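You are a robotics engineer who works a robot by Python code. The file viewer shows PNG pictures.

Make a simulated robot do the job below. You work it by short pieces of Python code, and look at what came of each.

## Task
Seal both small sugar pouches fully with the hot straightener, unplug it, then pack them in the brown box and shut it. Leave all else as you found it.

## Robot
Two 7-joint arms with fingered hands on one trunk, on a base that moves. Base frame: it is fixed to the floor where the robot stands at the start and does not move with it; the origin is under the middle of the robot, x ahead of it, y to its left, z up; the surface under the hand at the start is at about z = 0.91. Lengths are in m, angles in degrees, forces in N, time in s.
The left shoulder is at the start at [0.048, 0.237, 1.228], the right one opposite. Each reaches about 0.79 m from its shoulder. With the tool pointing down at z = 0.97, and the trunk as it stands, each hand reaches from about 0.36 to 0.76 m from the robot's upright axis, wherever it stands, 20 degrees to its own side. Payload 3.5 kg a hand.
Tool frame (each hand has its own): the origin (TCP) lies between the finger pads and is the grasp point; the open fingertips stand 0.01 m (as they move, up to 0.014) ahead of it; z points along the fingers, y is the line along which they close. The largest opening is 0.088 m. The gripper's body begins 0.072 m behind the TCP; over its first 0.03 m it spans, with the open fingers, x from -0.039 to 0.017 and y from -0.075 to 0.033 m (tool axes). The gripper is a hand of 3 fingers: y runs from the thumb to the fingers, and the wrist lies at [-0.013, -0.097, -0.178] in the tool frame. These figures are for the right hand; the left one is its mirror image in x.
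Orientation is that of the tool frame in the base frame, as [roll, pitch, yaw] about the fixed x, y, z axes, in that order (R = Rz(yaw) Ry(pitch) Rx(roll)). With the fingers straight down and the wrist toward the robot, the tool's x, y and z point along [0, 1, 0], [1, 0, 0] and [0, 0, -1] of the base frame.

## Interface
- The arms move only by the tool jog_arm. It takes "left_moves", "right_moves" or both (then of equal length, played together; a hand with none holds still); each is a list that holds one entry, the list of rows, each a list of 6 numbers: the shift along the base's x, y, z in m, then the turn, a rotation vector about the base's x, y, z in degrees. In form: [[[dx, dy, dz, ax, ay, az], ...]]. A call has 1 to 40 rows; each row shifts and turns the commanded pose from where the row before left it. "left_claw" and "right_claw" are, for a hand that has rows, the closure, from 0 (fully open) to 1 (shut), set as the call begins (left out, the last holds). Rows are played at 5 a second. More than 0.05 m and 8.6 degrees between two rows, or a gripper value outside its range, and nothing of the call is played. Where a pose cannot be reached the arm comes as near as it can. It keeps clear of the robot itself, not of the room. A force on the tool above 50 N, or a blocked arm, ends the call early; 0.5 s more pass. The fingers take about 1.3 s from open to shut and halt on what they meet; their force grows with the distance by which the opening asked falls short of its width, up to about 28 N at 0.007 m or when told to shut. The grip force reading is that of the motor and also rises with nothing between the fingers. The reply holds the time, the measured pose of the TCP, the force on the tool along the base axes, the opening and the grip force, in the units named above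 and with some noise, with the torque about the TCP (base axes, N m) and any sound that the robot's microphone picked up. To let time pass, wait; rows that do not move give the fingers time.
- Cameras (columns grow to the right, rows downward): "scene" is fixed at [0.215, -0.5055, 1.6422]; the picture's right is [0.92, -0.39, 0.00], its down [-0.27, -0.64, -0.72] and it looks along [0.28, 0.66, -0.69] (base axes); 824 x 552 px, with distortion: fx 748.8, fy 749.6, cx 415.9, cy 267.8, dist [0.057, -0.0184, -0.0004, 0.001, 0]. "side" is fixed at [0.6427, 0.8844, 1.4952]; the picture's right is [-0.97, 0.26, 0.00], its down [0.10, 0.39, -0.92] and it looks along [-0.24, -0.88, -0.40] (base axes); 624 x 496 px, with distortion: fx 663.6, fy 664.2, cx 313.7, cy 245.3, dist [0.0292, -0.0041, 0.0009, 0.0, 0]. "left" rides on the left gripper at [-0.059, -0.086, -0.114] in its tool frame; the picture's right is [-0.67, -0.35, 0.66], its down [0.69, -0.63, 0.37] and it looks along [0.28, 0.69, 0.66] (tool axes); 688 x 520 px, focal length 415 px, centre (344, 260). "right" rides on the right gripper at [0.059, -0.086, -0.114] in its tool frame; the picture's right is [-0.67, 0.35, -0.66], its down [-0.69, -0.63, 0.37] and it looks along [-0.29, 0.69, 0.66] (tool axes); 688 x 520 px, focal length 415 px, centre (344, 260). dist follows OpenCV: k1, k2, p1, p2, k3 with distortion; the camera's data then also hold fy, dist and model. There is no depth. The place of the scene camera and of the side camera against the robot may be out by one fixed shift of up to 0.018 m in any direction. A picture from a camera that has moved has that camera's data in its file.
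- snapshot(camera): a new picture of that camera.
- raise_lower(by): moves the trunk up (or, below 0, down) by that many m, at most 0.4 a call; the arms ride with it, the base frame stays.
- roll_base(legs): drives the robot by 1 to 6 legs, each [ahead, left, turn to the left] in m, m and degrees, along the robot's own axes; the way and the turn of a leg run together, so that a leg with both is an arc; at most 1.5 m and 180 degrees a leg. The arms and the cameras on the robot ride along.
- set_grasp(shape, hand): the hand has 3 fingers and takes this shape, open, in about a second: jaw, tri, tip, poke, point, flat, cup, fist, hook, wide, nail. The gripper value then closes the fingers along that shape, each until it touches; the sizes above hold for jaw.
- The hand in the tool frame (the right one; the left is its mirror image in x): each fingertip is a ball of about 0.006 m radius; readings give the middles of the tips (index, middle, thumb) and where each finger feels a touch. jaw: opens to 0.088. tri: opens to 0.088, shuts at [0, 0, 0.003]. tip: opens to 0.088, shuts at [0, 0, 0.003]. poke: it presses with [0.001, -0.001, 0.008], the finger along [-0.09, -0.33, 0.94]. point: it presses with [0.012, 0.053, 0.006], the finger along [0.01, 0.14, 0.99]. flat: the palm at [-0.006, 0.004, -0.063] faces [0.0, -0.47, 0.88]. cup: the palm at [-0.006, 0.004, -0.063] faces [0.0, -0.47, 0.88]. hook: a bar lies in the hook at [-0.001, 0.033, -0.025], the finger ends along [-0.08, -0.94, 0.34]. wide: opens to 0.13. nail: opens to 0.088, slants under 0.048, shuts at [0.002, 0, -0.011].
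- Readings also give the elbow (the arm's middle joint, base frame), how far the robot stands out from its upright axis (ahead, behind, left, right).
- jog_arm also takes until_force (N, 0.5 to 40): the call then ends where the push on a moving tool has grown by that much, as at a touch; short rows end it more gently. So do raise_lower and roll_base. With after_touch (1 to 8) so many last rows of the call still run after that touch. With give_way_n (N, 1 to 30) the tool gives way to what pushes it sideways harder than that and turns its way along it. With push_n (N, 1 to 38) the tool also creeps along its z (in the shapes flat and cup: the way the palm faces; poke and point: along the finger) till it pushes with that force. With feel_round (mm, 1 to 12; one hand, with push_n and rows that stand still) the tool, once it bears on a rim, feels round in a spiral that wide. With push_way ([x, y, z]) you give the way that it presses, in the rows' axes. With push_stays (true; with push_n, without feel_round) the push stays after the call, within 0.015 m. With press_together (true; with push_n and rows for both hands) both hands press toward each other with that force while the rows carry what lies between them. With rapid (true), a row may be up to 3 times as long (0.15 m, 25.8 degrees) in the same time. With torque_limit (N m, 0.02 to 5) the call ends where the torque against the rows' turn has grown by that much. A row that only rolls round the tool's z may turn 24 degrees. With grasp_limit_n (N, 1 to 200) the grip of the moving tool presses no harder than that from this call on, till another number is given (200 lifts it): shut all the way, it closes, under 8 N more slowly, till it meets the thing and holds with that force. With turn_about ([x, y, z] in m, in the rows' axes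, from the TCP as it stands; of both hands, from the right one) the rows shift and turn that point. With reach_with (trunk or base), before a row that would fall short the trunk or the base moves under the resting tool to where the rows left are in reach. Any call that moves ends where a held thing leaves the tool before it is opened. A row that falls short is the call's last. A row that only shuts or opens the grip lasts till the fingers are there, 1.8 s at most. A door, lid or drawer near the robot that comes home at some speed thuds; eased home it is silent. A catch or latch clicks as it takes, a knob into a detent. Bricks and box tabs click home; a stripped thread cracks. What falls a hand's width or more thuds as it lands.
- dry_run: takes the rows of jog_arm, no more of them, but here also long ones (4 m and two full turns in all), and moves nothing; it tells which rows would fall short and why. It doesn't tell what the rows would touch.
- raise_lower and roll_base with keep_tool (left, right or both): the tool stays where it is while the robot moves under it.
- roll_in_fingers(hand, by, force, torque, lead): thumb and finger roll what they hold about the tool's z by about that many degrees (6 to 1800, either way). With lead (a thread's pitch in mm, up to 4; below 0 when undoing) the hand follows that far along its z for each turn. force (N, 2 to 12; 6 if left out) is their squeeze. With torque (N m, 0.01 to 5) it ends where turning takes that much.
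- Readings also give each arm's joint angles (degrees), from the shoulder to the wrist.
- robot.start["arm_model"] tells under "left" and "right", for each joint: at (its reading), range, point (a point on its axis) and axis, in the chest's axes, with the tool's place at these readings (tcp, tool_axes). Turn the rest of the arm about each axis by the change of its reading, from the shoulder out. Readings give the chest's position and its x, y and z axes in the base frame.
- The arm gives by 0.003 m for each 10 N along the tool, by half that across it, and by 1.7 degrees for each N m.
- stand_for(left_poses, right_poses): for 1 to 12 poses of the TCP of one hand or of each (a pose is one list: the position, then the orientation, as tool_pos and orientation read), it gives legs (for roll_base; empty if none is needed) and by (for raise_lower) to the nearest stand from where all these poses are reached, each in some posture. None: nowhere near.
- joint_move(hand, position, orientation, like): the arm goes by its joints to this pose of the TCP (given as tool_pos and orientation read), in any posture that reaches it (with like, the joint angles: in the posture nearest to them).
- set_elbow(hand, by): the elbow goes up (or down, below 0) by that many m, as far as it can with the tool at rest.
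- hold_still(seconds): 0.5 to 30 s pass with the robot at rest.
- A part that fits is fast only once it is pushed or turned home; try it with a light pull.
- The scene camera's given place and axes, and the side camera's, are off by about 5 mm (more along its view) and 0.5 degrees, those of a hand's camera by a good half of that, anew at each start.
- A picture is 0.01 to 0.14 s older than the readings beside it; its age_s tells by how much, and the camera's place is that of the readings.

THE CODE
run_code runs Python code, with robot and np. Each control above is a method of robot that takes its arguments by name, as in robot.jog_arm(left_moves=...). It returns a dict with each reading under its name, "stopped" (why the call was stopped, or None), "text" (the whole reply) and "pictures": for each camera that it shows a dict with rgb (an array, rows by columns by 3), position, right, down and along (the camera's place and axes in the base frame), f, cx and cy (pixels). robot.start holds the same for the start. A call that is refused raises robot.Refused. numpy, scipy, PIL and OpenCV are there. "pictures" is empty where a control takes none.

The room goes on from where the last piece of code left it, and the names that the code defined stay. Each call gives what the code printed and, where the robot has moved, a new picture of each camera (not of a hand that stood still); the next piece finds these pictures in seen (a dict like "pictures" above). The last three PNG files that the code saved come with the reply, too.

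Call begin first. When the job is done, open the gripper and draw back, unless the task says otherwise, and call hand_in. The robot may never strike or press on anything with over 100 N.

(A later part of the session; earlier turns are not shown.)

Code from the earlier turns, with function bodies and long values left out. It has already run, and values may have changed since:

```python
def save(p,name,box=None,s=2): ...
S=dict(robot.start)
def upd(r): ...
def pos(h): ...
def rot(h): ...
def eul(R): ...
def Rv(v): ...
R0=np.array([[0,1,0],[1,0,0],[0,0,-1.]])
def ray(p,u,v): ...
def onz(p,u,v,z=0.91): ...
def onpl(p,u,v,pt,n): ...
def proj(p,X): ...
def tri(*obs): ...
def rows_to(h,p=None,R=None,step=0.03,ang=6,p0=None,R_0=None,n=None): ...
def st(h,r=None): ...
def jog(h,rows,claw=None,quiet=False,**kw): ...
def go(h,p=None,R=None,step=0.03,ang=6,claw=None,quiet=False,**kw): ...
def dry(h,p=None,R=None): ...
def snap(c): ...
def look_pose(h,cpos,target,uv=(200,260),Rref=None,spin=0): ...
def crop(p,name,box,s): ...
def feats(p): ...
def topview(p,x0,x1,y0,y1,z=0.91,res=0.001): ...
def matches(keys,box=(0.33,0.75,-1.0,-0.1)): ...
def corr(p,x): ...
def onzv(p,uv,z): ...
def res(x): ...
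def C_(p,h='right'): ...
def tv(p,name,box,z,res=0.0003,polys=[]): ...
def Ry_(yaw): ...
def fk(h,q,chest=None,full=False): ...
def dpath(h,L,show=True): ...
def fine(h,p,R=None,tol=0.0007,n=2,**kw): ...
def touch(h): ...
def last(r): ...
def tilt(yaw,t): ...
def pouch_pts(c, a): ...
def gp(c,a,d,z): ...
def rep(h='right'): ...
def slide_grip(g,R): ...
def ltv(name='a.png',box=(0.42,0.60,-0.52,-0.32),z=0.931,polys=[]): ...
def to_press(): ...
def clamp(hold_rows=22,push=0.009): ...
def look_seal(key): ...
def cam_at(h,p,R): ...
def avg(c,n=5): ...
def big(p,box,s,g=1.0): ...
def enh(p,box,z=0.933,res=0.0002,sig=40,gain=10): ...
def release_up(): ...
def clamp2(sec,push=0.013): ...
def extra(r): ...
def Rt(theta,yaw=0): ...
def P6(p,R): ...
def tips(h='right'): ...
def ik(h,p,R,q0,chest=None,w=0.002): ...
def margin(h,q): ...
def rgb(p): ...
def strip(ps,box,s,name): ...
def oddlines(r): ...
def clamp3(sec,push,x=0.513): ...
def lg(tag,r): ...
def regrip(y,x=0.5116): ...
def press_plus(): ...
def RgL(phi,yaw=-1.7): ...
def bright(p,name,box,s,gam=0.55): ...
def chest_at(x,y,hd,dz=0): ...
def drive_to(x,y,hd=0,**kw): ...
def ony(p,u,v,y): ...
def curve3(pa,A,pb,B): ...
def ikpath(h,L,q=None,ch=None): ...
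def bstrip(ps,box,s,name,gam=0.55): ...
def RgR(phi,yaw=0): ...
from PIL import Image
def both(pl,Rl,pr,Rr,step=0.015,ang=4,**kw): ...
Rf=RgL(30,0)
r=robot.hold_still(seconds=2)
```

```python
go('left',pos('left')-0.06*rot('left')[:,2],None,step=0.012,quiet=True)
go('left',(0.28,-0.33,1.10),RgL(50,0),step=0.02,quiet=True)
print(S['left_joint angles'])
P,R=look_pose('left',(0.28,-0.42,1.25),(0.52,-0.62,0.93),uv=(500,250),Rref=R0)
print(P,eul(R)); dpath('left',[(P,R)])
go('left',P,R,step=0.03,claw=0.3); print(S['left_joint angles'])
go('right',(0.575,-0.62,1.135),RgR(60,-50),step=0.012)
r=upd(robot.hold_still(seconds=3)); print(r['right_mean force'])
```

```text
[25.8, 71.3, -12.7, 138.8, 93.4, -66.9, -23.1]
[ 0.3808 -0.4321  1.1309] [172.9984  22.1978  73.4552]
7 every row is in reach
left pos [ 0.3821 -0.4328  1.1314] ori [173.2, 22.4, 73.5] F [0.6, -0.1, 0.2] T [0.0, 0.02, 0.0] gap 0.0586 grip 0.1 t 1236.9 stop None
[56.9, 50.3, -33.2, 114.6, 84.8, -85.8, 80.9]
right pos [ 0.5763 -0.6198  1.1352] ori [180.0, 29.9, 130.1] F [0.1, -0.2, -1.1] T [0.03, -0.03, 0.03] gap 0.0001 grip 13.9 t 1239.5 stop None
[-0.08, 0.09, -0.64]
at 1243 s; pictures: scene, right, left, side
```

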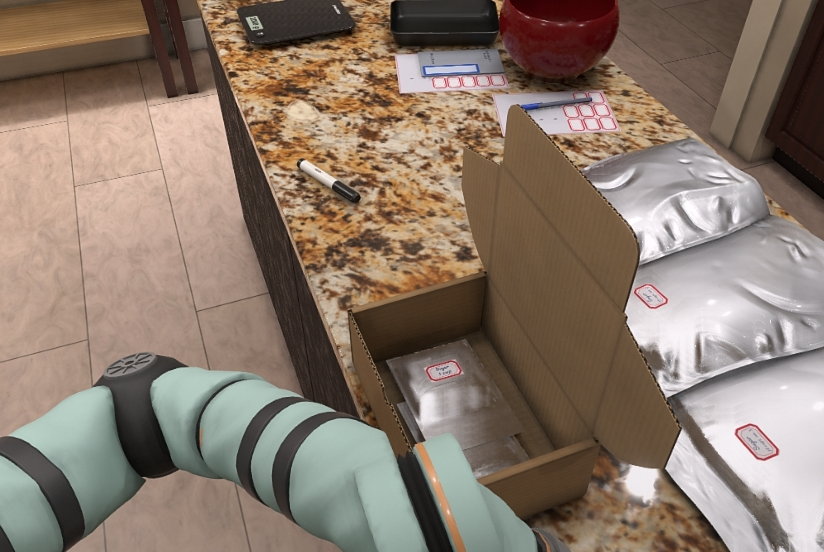

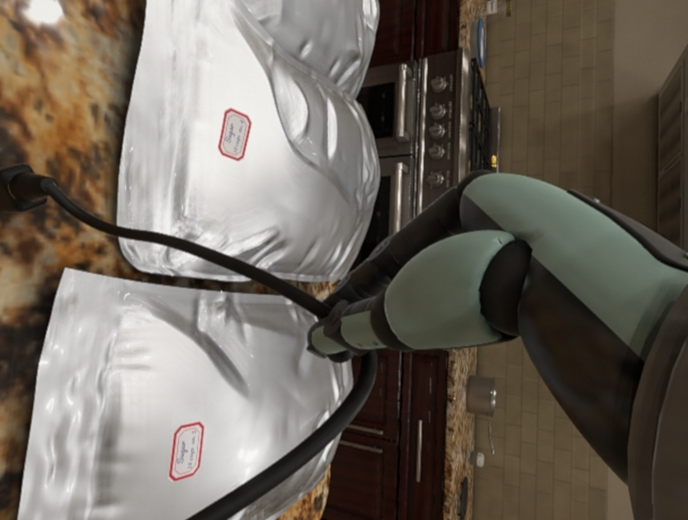

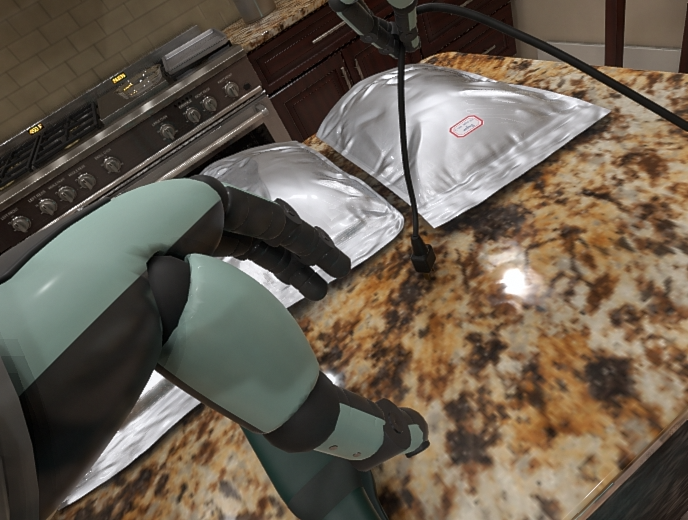

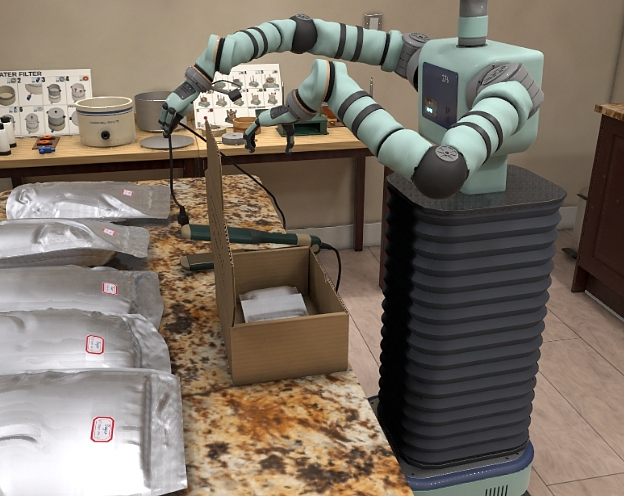

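```python
go('right',(0.54,-0.66,1.08),RgR(62,-52),step=0.01,quiet=True)
go('right',(0.48,-0.70,1.0),RgR(65,-55),step=0.01)
r=upd(robot.hold_still(seconds=4)); print(r['right_mean force'],S['right_joint angles'])
p=snap('left'); Image.fromarray(p['rgb']).save('z1.png')
```

```text
right pos [ 0.4788 -0.7013  1.0009] ori [-179.9, 25.0, 125.1] F [0.4, 0.2, 0.3] T [0.02, -0.03, -0.03] gap 0.0001 grip 14.1 t 1248.1 stop None
[-0.09, -0.09, 0.06] [89.6, 53.5, -97.4, 94.2, 62.8, -54.3, 55.6]
at 1252 s; pictures: scene, right, side, z1.png
```

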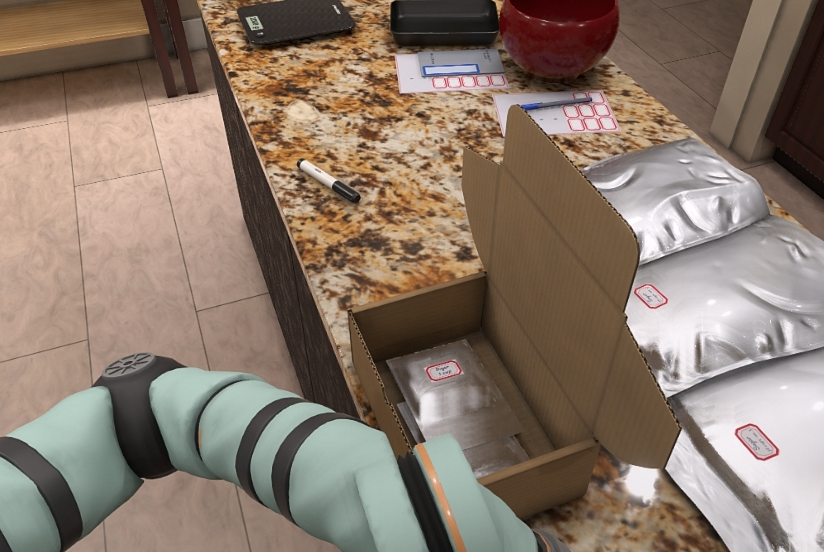

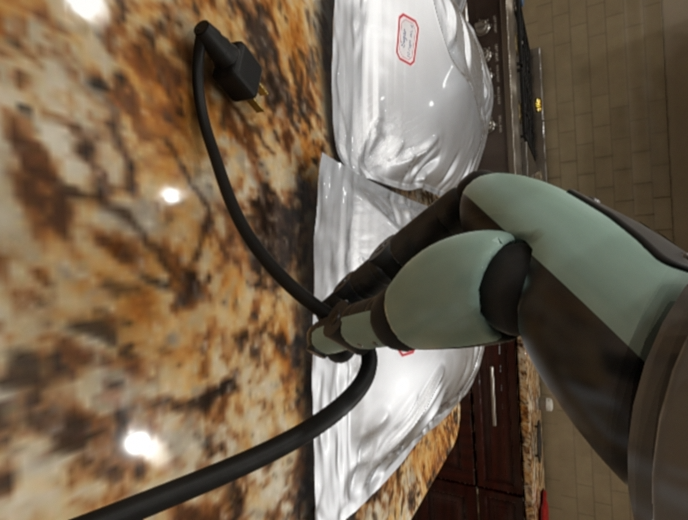

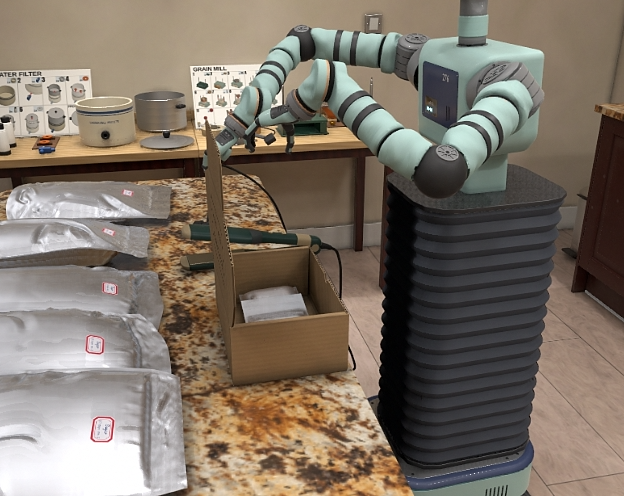

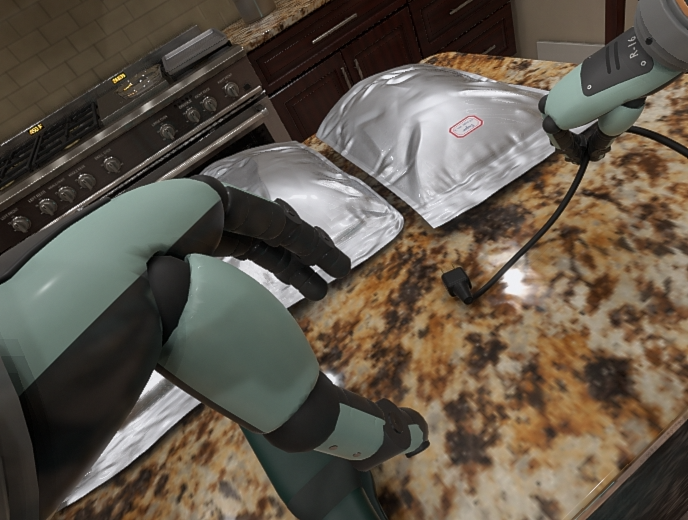

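```python
pl=p; pr=C_(seen['right'])
crop(pl,'z1.png',(420,245,520,325),9); crop(seen['right'],'z2.png',(170,0,300,130),7)
print(tri((pl,457,283),(pr,237,71)), tri((pl,469,301),(pr,203,27)))
tv(pr,'z3.png',(0.42,0.62,-0.68,-0.48),0.922,res=0.00025)
```

```text
(array([ 0.5302, -0.567 ,  0.9211]), [0.0018, 0.0018]) (array([ 0.5015, -0.556 ,  0.9264]), [0.0016, 0.0016])
at 1252 s; pictures: z1.png, z2.png, z3.png
```

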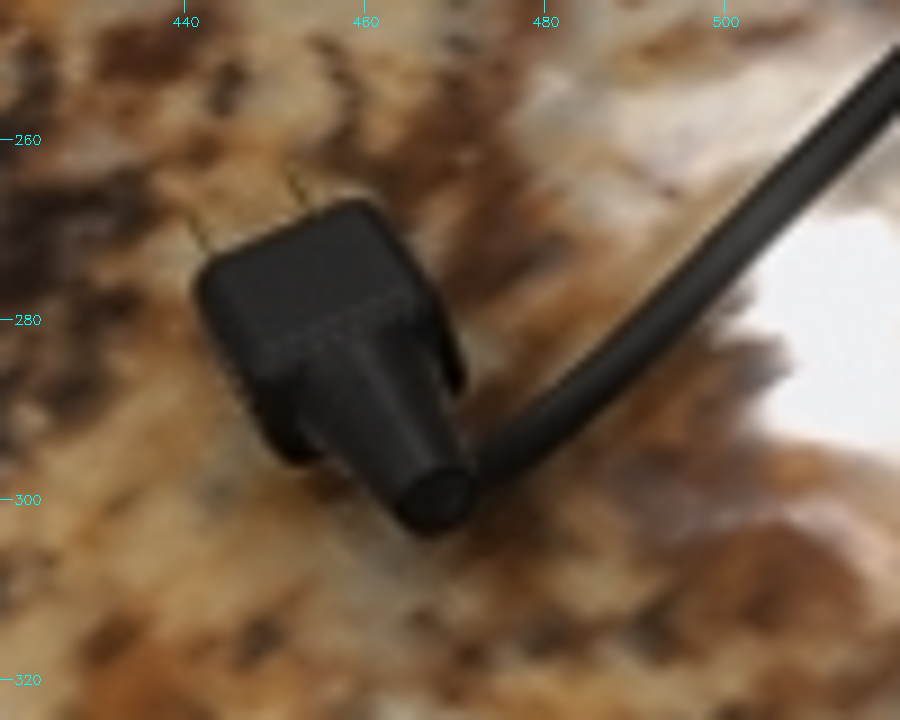

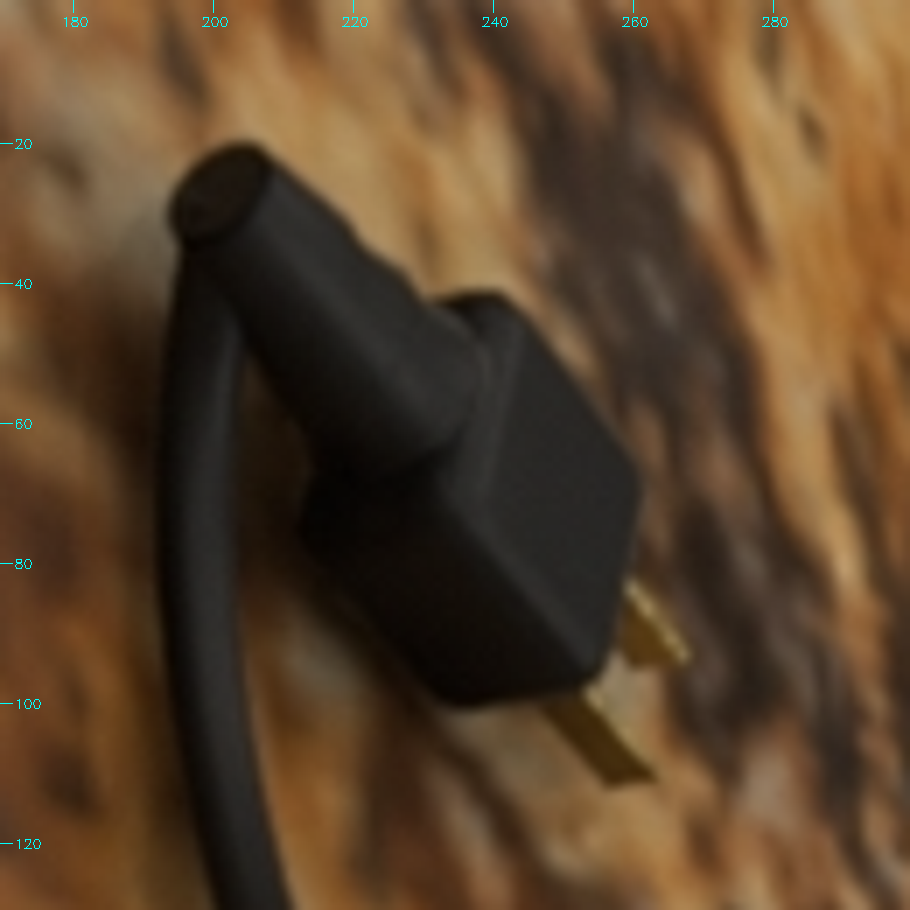

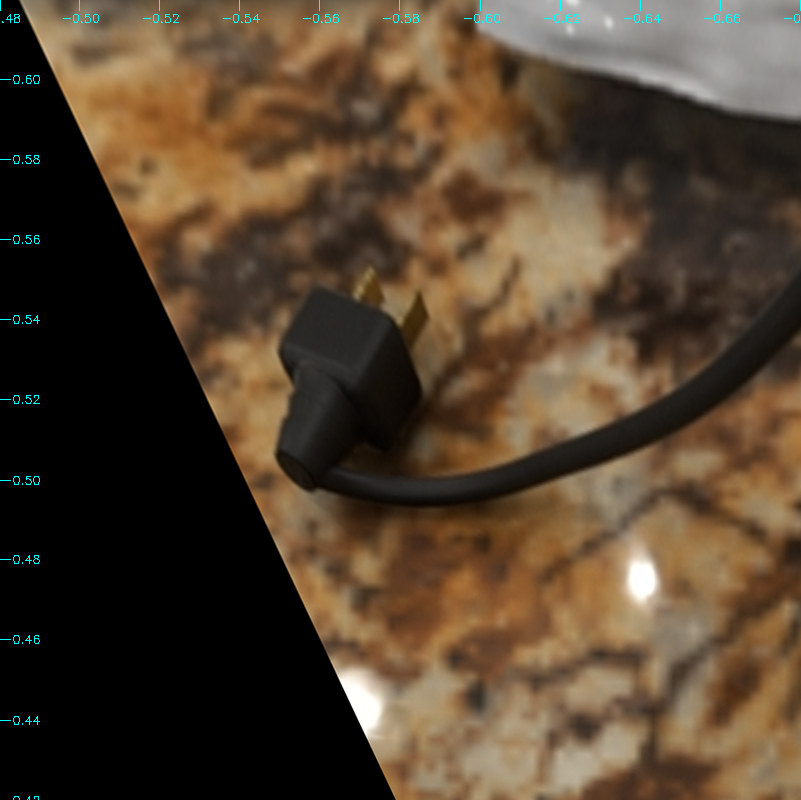

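```python
Rp=RgL(70,-22); Pp=np.array([0.528,-0.568,0.925])
L=[((0.44,-0.50,1.08),RgL(75,20)),(Pp-0.06*Rp[:,2],Rp),(Pp,Rp)]
dpath('left',L); ikpath('left',L)
go('left',*L[0],claw=0.45,step=0.02,quiet=True)
go('left',*L[1],step=0.02); print(S['left_joint angles'],S['left_elbow'])
p=snap('left'); print(proj(p,np.array([0.528,-0.568,0.921])))
tv(p,'z3.png',(0.42,0.62,-0.68,-0.48),0.93,res=0.00025)
```

```text
9 left hand would fall short: row 8, 9 (row 8: the arm is stretched; short by 0.011 m and 4.0 degrees; the last pose is in reach with the trunk moved by -0.2 m; with reach_with the robot looks for a place from which the rows are in reach)
   [ 68.  30. -42.  86.  88. -86.   7.] 0.0 0.0 53 [ 0.21 -0.21  1.16] [ 0.38 -0.42  1.26]
   [ 84.   4. -46.  11. 122. -80. -85.] 0.007 1.8 9 [ 0.22 -0.37  1.2 ] [ 0.49 -0.45  1.15]
   [ 80.   2. -55.  11. 126. -68. -93.] 0.025 6.2 9 [ 0.21 -0.37  1.17] [ 0.47 -0.45  1.1 ]
left pos [ 0.5053 -0.5574  0.9893] ori [179.7, -19.6, -18.5] F [-1.2, -0.2, -0.4] T [0.02, -0.01, -0.01] gap 0.0472 grip 0.0 t 1256.9 stop None
[82.7, 3.5, -28.3, 14.4, 104.5, -83.5, -78.4] [0.2131, -0.3658, 1.2]
[[454.0467 368.9228]]
at 1257 s; pictures: scene, left, side, z3.png
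```

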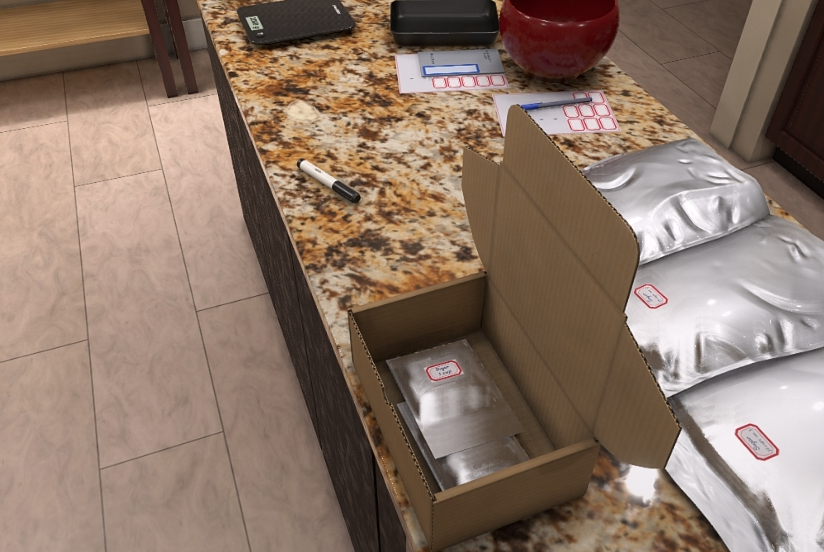

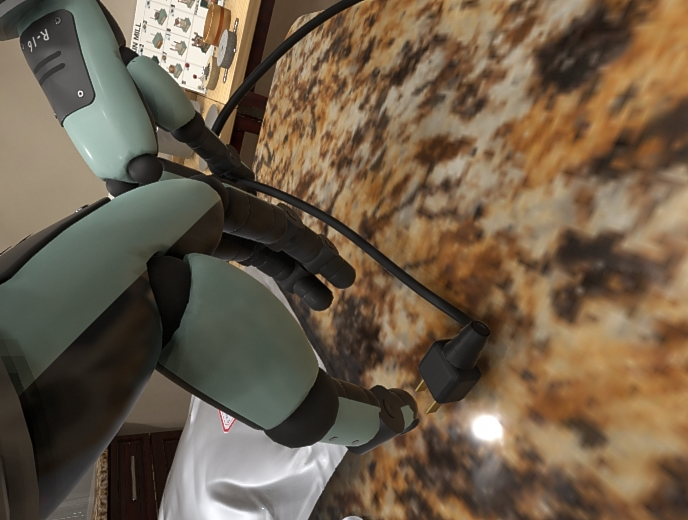

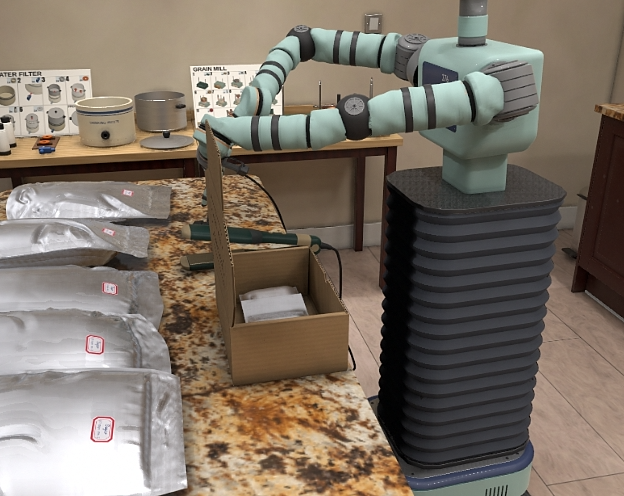

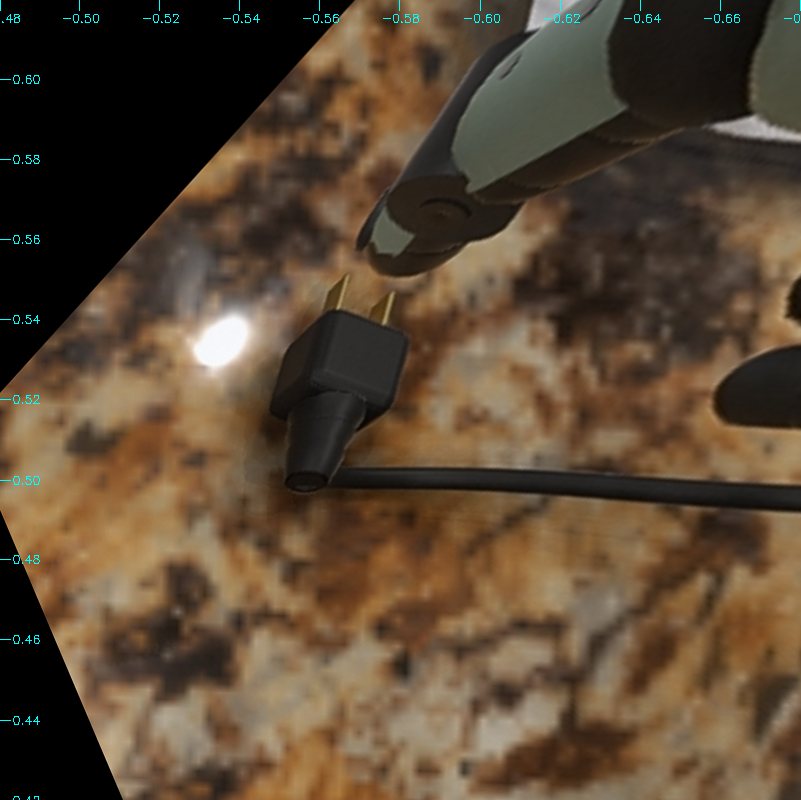

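```python
drive_to(-0.07,-0.64,0,keep_tool='both'); st('left'); st('right')
Pp=np.array([0.530,-0.5685,0.9255]); Rp=RgL(70,-18)
dpath('left',[(Pp-0.05*Rp[:,2],Rp),(Pp,Rp)])
go('left',Pp-0.04*Rp[:,2],Rp,step=0.01,quiet=True)
go('left',Pp,Rp,step=0.005,until_force=3); print(S['left_joint angles'])
```

```text
base [-0.0689, -0.6371, -0.3] None []
left pos [ 0.5051 -0.5566  0.9892] ori [179.9, -19.7, -18.4] F [-0.1, -0.1, 0.2] T [0.03, 0.0, -0.01] gap 0.0472 grip 0.0 t 1259.9 stop None
right pos [ 0.4801 -0.7007  1.0003] ori [-179.9, 24.9, 125.2] F [-0.5, 0.0, -0.3] T [0.01, -0.03, -0.01] gap 0.0001 grip 14.2 t 1259.9 stop None
2 every row is in reach
left pos [ 0.5304 -0.569   0.9235] ori [-180.0, -20.0, -18.0] F [0.7, -0.1, -0.2] T [-0.03, -0.01, 0.0] gap 0.0472 grip 0.0 t 1263.6 stop None
[59.8, 20.9, -32.7, 50.0, 106.1, -85.5, -69.9]
at 1264 s; pictures: scene, left, side
```

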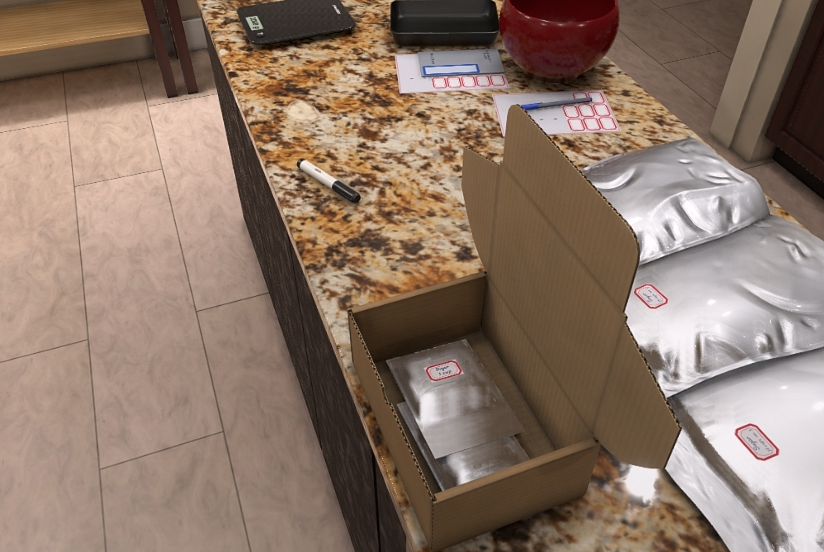

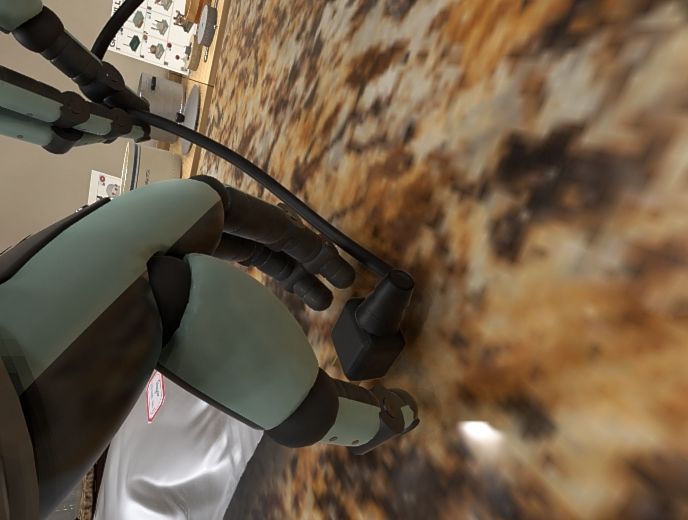

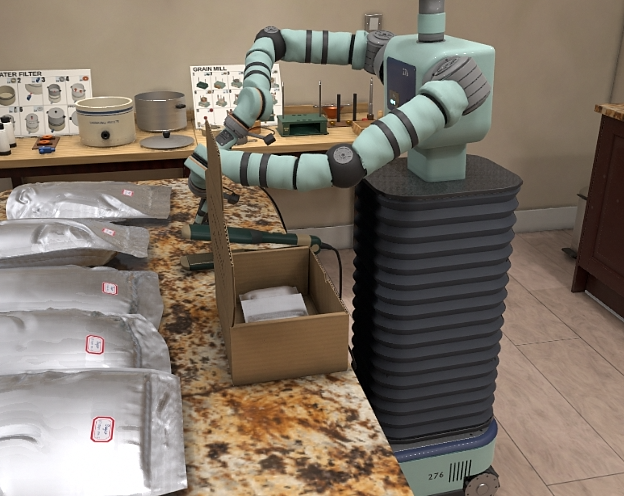

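```python
go('left',(0.528,-0.568,0.9245),Rp,step=0.003,quiet=True)
r=jog('left',[[0]*6]*8,claw=1.0,grasp_limit_n=15)
print([l for l in r['text'].split('\n') if l.startswith(('left_touch','left_fingertips','left_mean'))])
if 0.014<S['left_finger_gap']<0.03:
    jog('left',[[0,0,0.004,0,0,0]],quiet=True)
    r=jog('right',[[0]*6]*6,claw=0.2); print(oddlines(r))
    go('right',pos('right')+[0,-0.01,0.12],None,step=0.015)
    r=upd(robot.hold_still(seconds=5)); print(r['left_mean force'],r['right_mean force'],oddlines(r))
```

```text
left pos [ 0.5258 -0.5665  0.9258] ori [-180.0, -19.8, -17.9] F [0.4, 0.1, 0.5] T [0.0, 0.02, -0.02] gap 0.0177 grip 14.8 t 1266.9 stop None
['left_mean force: [-0.05, -0.11, 0.19]', 'left_fingertips: [[-0.0047, 0.0135, 0.0033], [0.0097, 0.0145, 0.003], [0.0002, -0.0167, 0.0027]]', 'left_touch: [[-0.0053, 0.0113, 0.0029], [0.0088, 0.0108, 0.0041], [-0.0015, -0.0129, 0.002]]']
right pos [ 0.4786 -0.6997  1.001 ] ori [-179.9, 25.0, 125.1] F [0.3, 0.3, -1.7] T [0.03, -0.01, -0.05] gap 0.0687 grip 0.0 t 1269.6 stop None
[]
right pos [ 0.4804 -0.708   1.1118] ori [179.1, 24.8, 124.1] F [5.2, 16.5, -20.2] T [0.32, -0.59, -0.41] gap 0.0699 grip 0.0 t 1272.0 stop None
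[-4.79, -13.86, 16.78] [4.67, 13.85, -17.42] []
at 1277 s; pictures: scene, right, left, side
```

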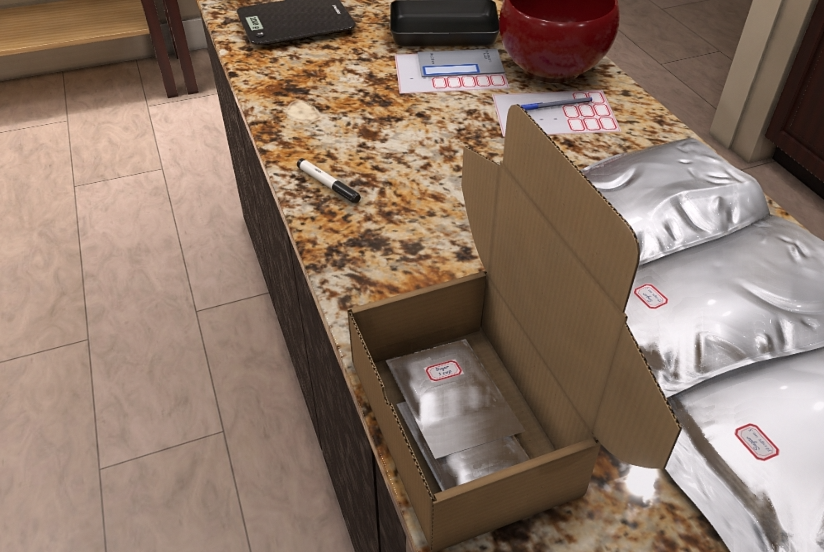

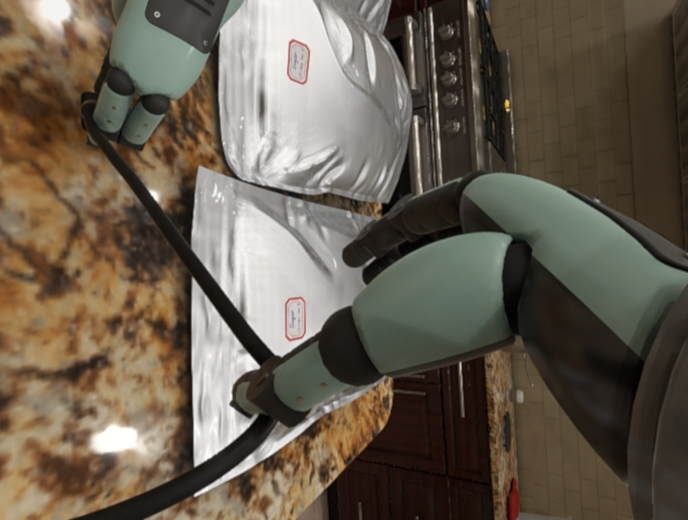

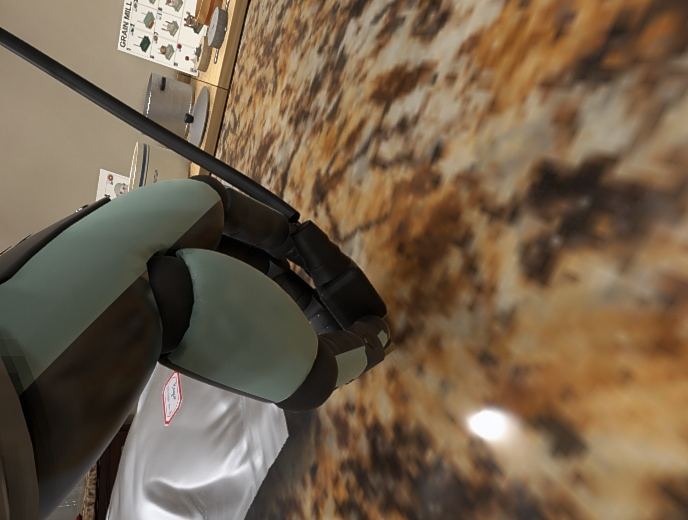

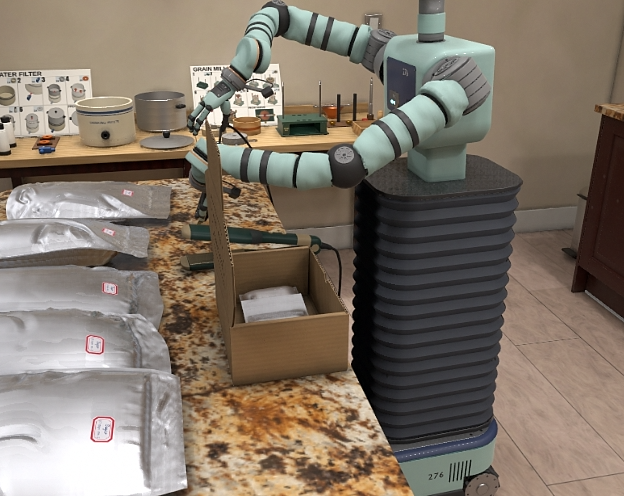

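```python
go('right',pos('right')+[0,0.012,-0.07],None,step=0.015)
r=upd(robot.hold_still(seconds=2)); print(r['left_mean force'],r['right_mean force'],oddlines(r))
print([l for l in r['text'].split('\n') if 'touch' in l or 'fingertips' in l or 'gap' in l])
p=snap('right'); bright(p,'z1.png',(180,280,400,460),4)
p=snap('left'); bright(p,'z2.png',(200,100,460,420),3)
```

```text
right pos [ 0.4794 -0.6989  1.0503] ori [-179.9, 25.0, 125.1] F [-0.1, 0.7, -1.5] T [0.02, -0.04, -0.04] gap 0.0699 grip 0.0 t 1278.7 stop None
[-1.5, -0.95, 5.02] [-0.11, 0.6, -0.63] []
['left_finger_gap: 0.0146', 'left_fingertips: [[-0.0062, 0.0199, 0.0049], [0.009, 0.0036, -0.0005], [-0.0022, -0.0101, 0.0009]]', 'left_touch: [[-0.0067, 0.0175, 0.0039], [0.0046, 0.0052, 0.0033], [-0.0017, -0.0055, 0.0002]]', 'right_finger_gap: 0.0684', 'right_fingertips: [[0.0045, 0.0411, 0.003], [-0.0088, 0.0415, 0.0032], [-0.0054, -0.0428, 0.0002]]']
at 1281 s; pictures: scene, right, left, side, z1.png, z2.png
```

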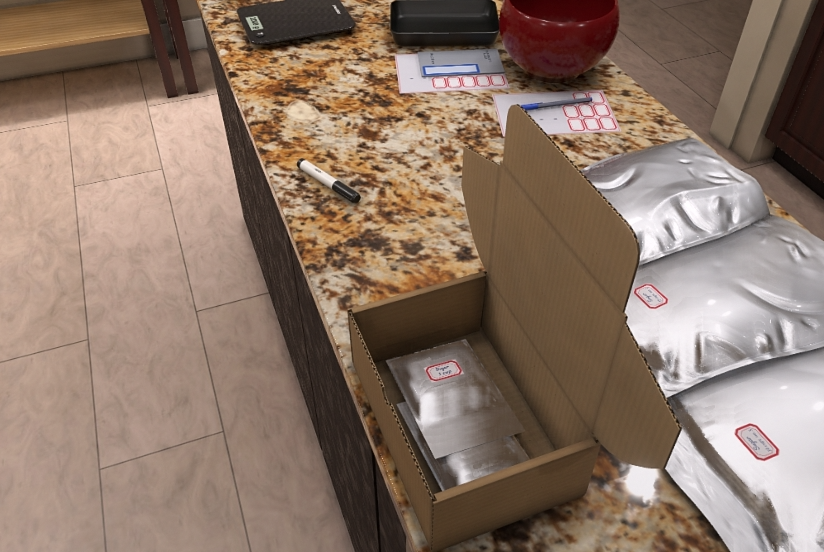

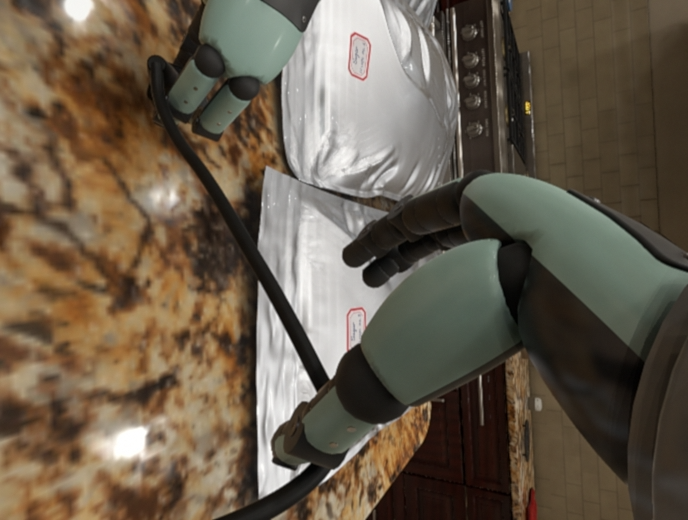

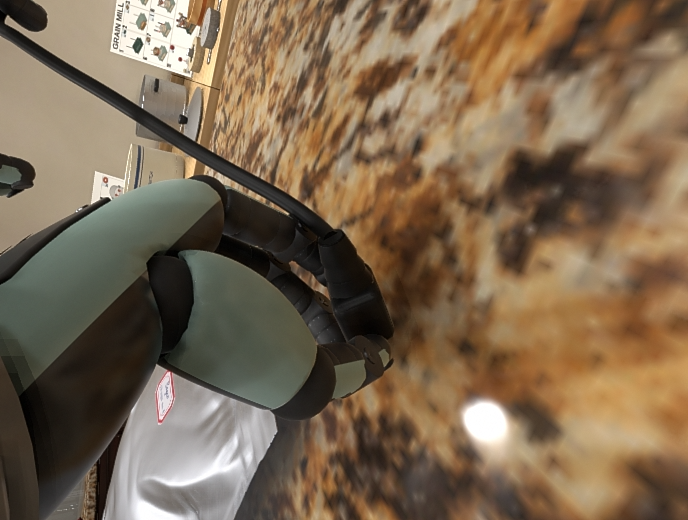

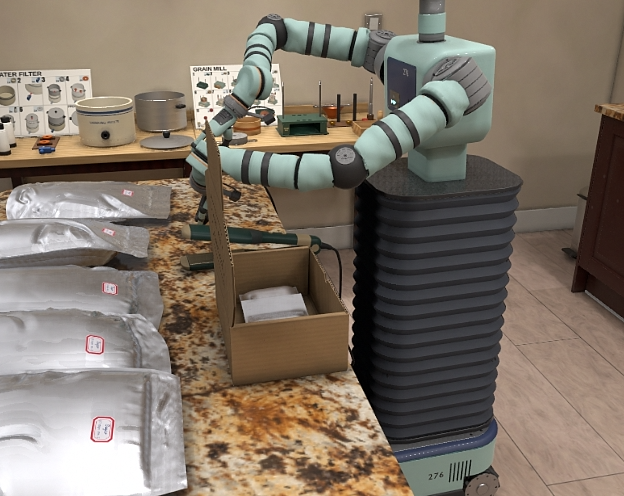

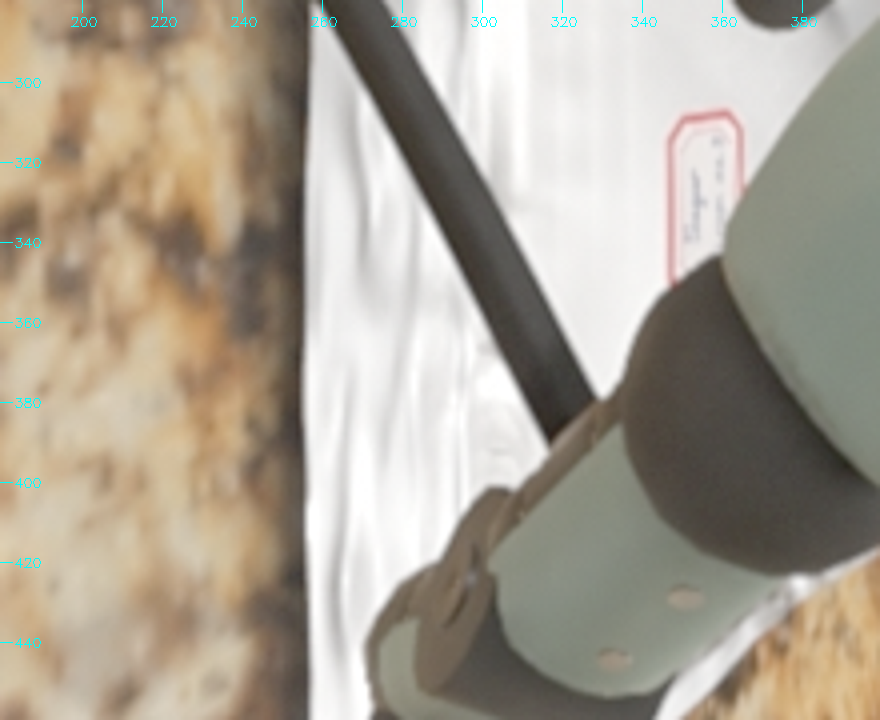

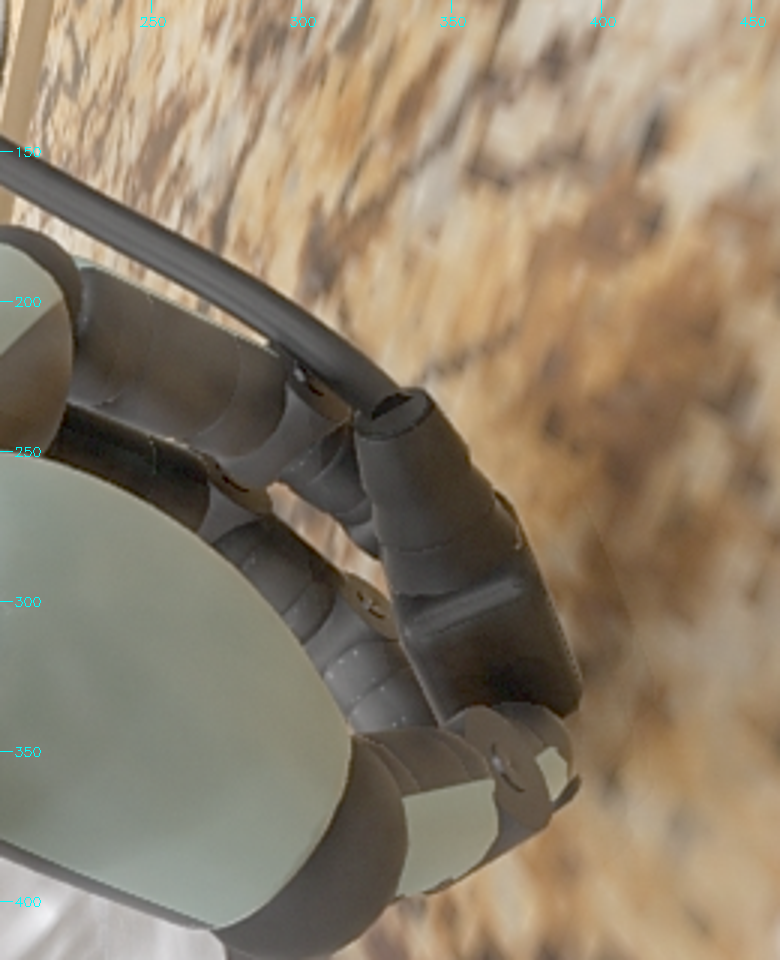

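```python
go('right',(0.495,-0.685,0.995),None,step=0.012)
r=upd(robot.hold_still(seconds=1)); print(r['left_mean force'],r['right_mean force'],oddlines(r))
r=jog('left',[[0]*6]*6,claw=0.4); print(oddlines(r))
go('left',pos('left')-0.035*rot('left')[:,2],None,step=0.008)
r=upd(robot.hold_still(seconds=2)); print(r['left_mean force'],r['right_mean force'],oddlines(r))
```

```text
right pos [ 0.4945 -0.6829  0.9942] ori [-179.8, 25.0, 125.2] F [0.0, 0.0, -0.4] T [-0.01, -0.01, -0.01] gap 0.0683 grip 0.2 t 1282.3 stop None
[-1.47, 0.47, 3.2] [0.19, 0.11, 0.08] []
left pos [ 0.526  -0.5665  0.9303] ori [180.0, -19.9, -17.9] F [0.0, 0.3, -0.5] T [-0.01, 0.02, 0.0] gap 0.0539 grip 0.0 t 1286.2 stop None
[]
left pos [ 0.5161 -0.5633  0.9623] ori [180.0, -19.9, -17.9] F [-0.8, -0.5, 0.5] T [0.0, 0.0, 0.02] gap 0.0539 grip 0.0 t 1287.8 stop None
[0.11, -0.29, -0.14] [0.0, 0.17, -0.05] []
at 1290 s; pictures: scene, right, left, side
```

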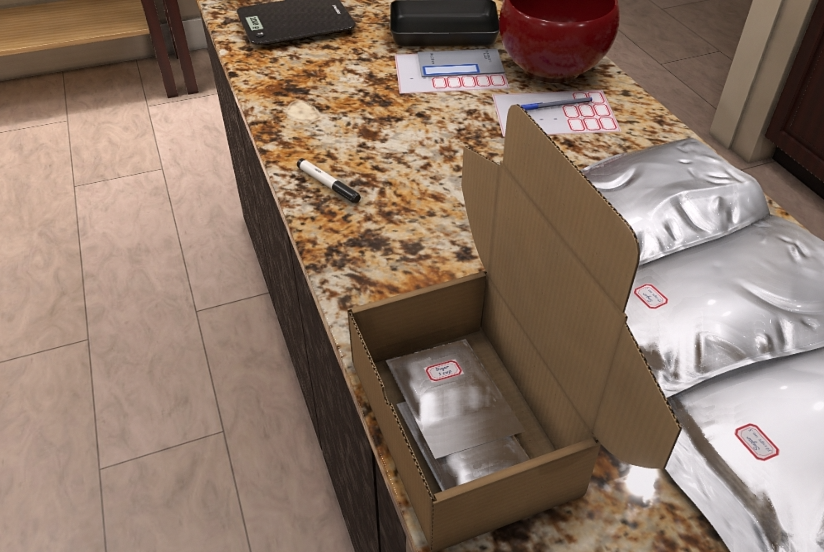

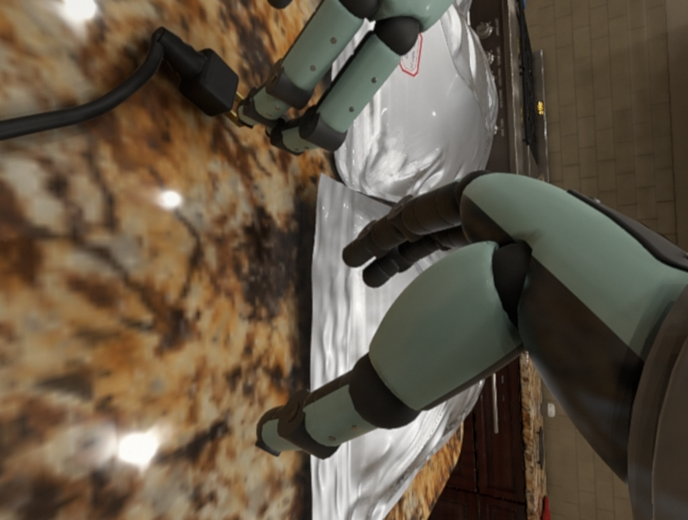

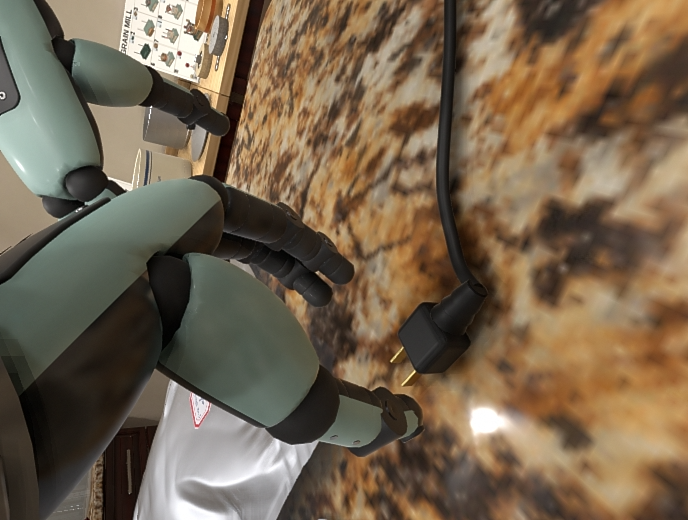

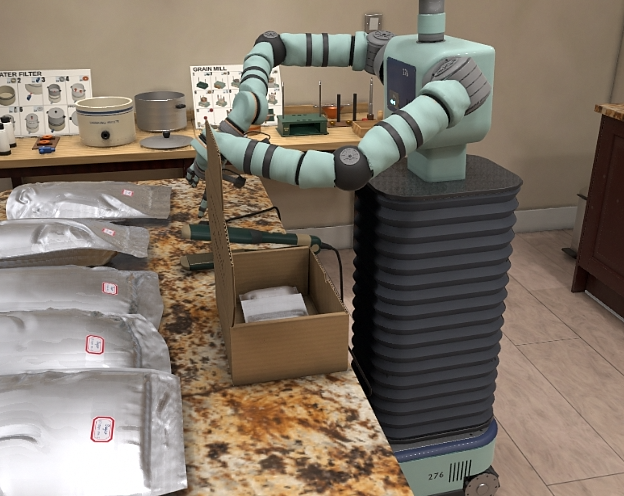

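```python
import cv2
def shift(a,b,box):
    x0,y0,x1,y1=box
    A=cv2.cvtColor(np.uint8(a['rgb']),cv2.COLOR_RGB2GRAY).astype(np.float32); B=cv2.cvtColor(np.uint8(b['rgb']),cv2.COLOR_RGB2GRAY).astype(np.float32)
    T=A[y0:y1,x0:x1]; m=cv2.matchTemplate(B,T,cv2.TM_CCOEFF_NORMED); _,mx,_,loc=cv2.minMaxLoc(m)
    x,y=loc
    def sub(a,b,c): return 0.5*(a-c)/(a-2*b+c)
    return round(x-x0+sub(m[y,x-1],m[y,x],m[y,x+1]),2),round(y-y0+sub(m[y-1,x],m[y,x],m[y+1,x]),2),round(mx,2)
a=seen['left']; robot.hold_still(seconds=1.0); b=snap('left')
print(shift(a,b,(400,300,472,375)),shift(a,b,(500,180,640,300)))
print(onz(b,428,340,0.931),onz(b,478,290,0.922))
```

```text
(np.float32(0.01), np.float32(0.01), 1.0) (np.float32(0.01), np.float32(0.01), 1.0)
[ 0.5145 -0.561   0.931 ] [ 0.4889 -0.5547  0.922 ]
at 1291 s; pictures: scene, side
```

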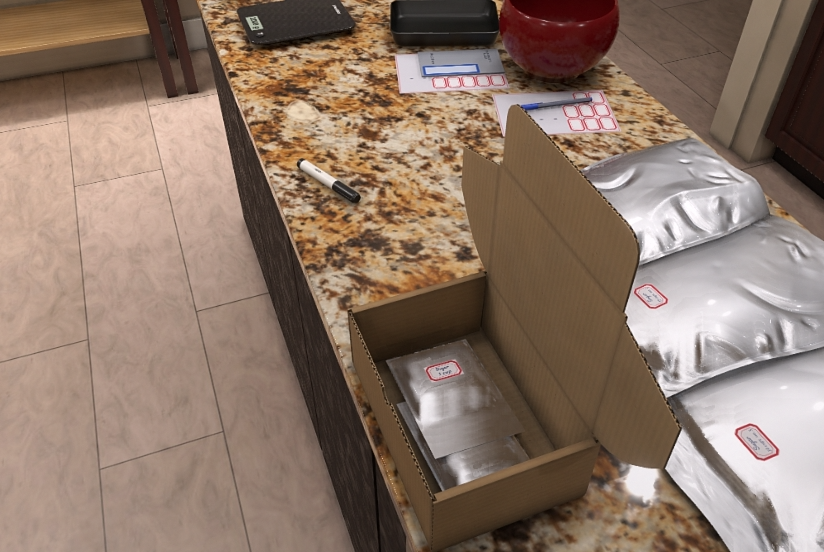

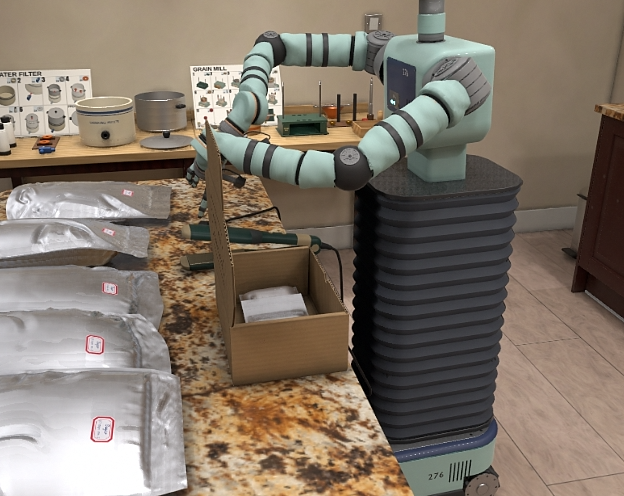

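```python
for t in (2,4,8,16):
    r=robot.hold_still(seconds=t); b=snap('left'); s=shift(a,b,(400,300,472,375)); s2=shift(a,b,(430,60,470,200)); print(t,s,s2,oddlines(r))
    if abs(s[0])+abs(s[1])>2: break
upd(r)
bright(snap('side'),'z1.png',(180,170,420,450),3)
```

```text
2 (np.float32(-0.02), np.float32(-0.02), 1.0) (np.float32(-0.01), np.float32(-0.02), 1.0) []
4 (np.float32(-0.0), np.float32(-0.02), 1.0) (np.float32(0.0), np.float32(-0.01), 1.0) []
8 (np.float32(0.01), np.float32(0.01), 1.0) (np.float32(0.02), np.float32(0.02), 1.0) []
16 (np.float32(0.01), np.float32(0.0), 1.0) (np.float32(0.01), np.float32(0.01), 1.0) []
at 1321 s; pictures: scene, side, z1.png
```

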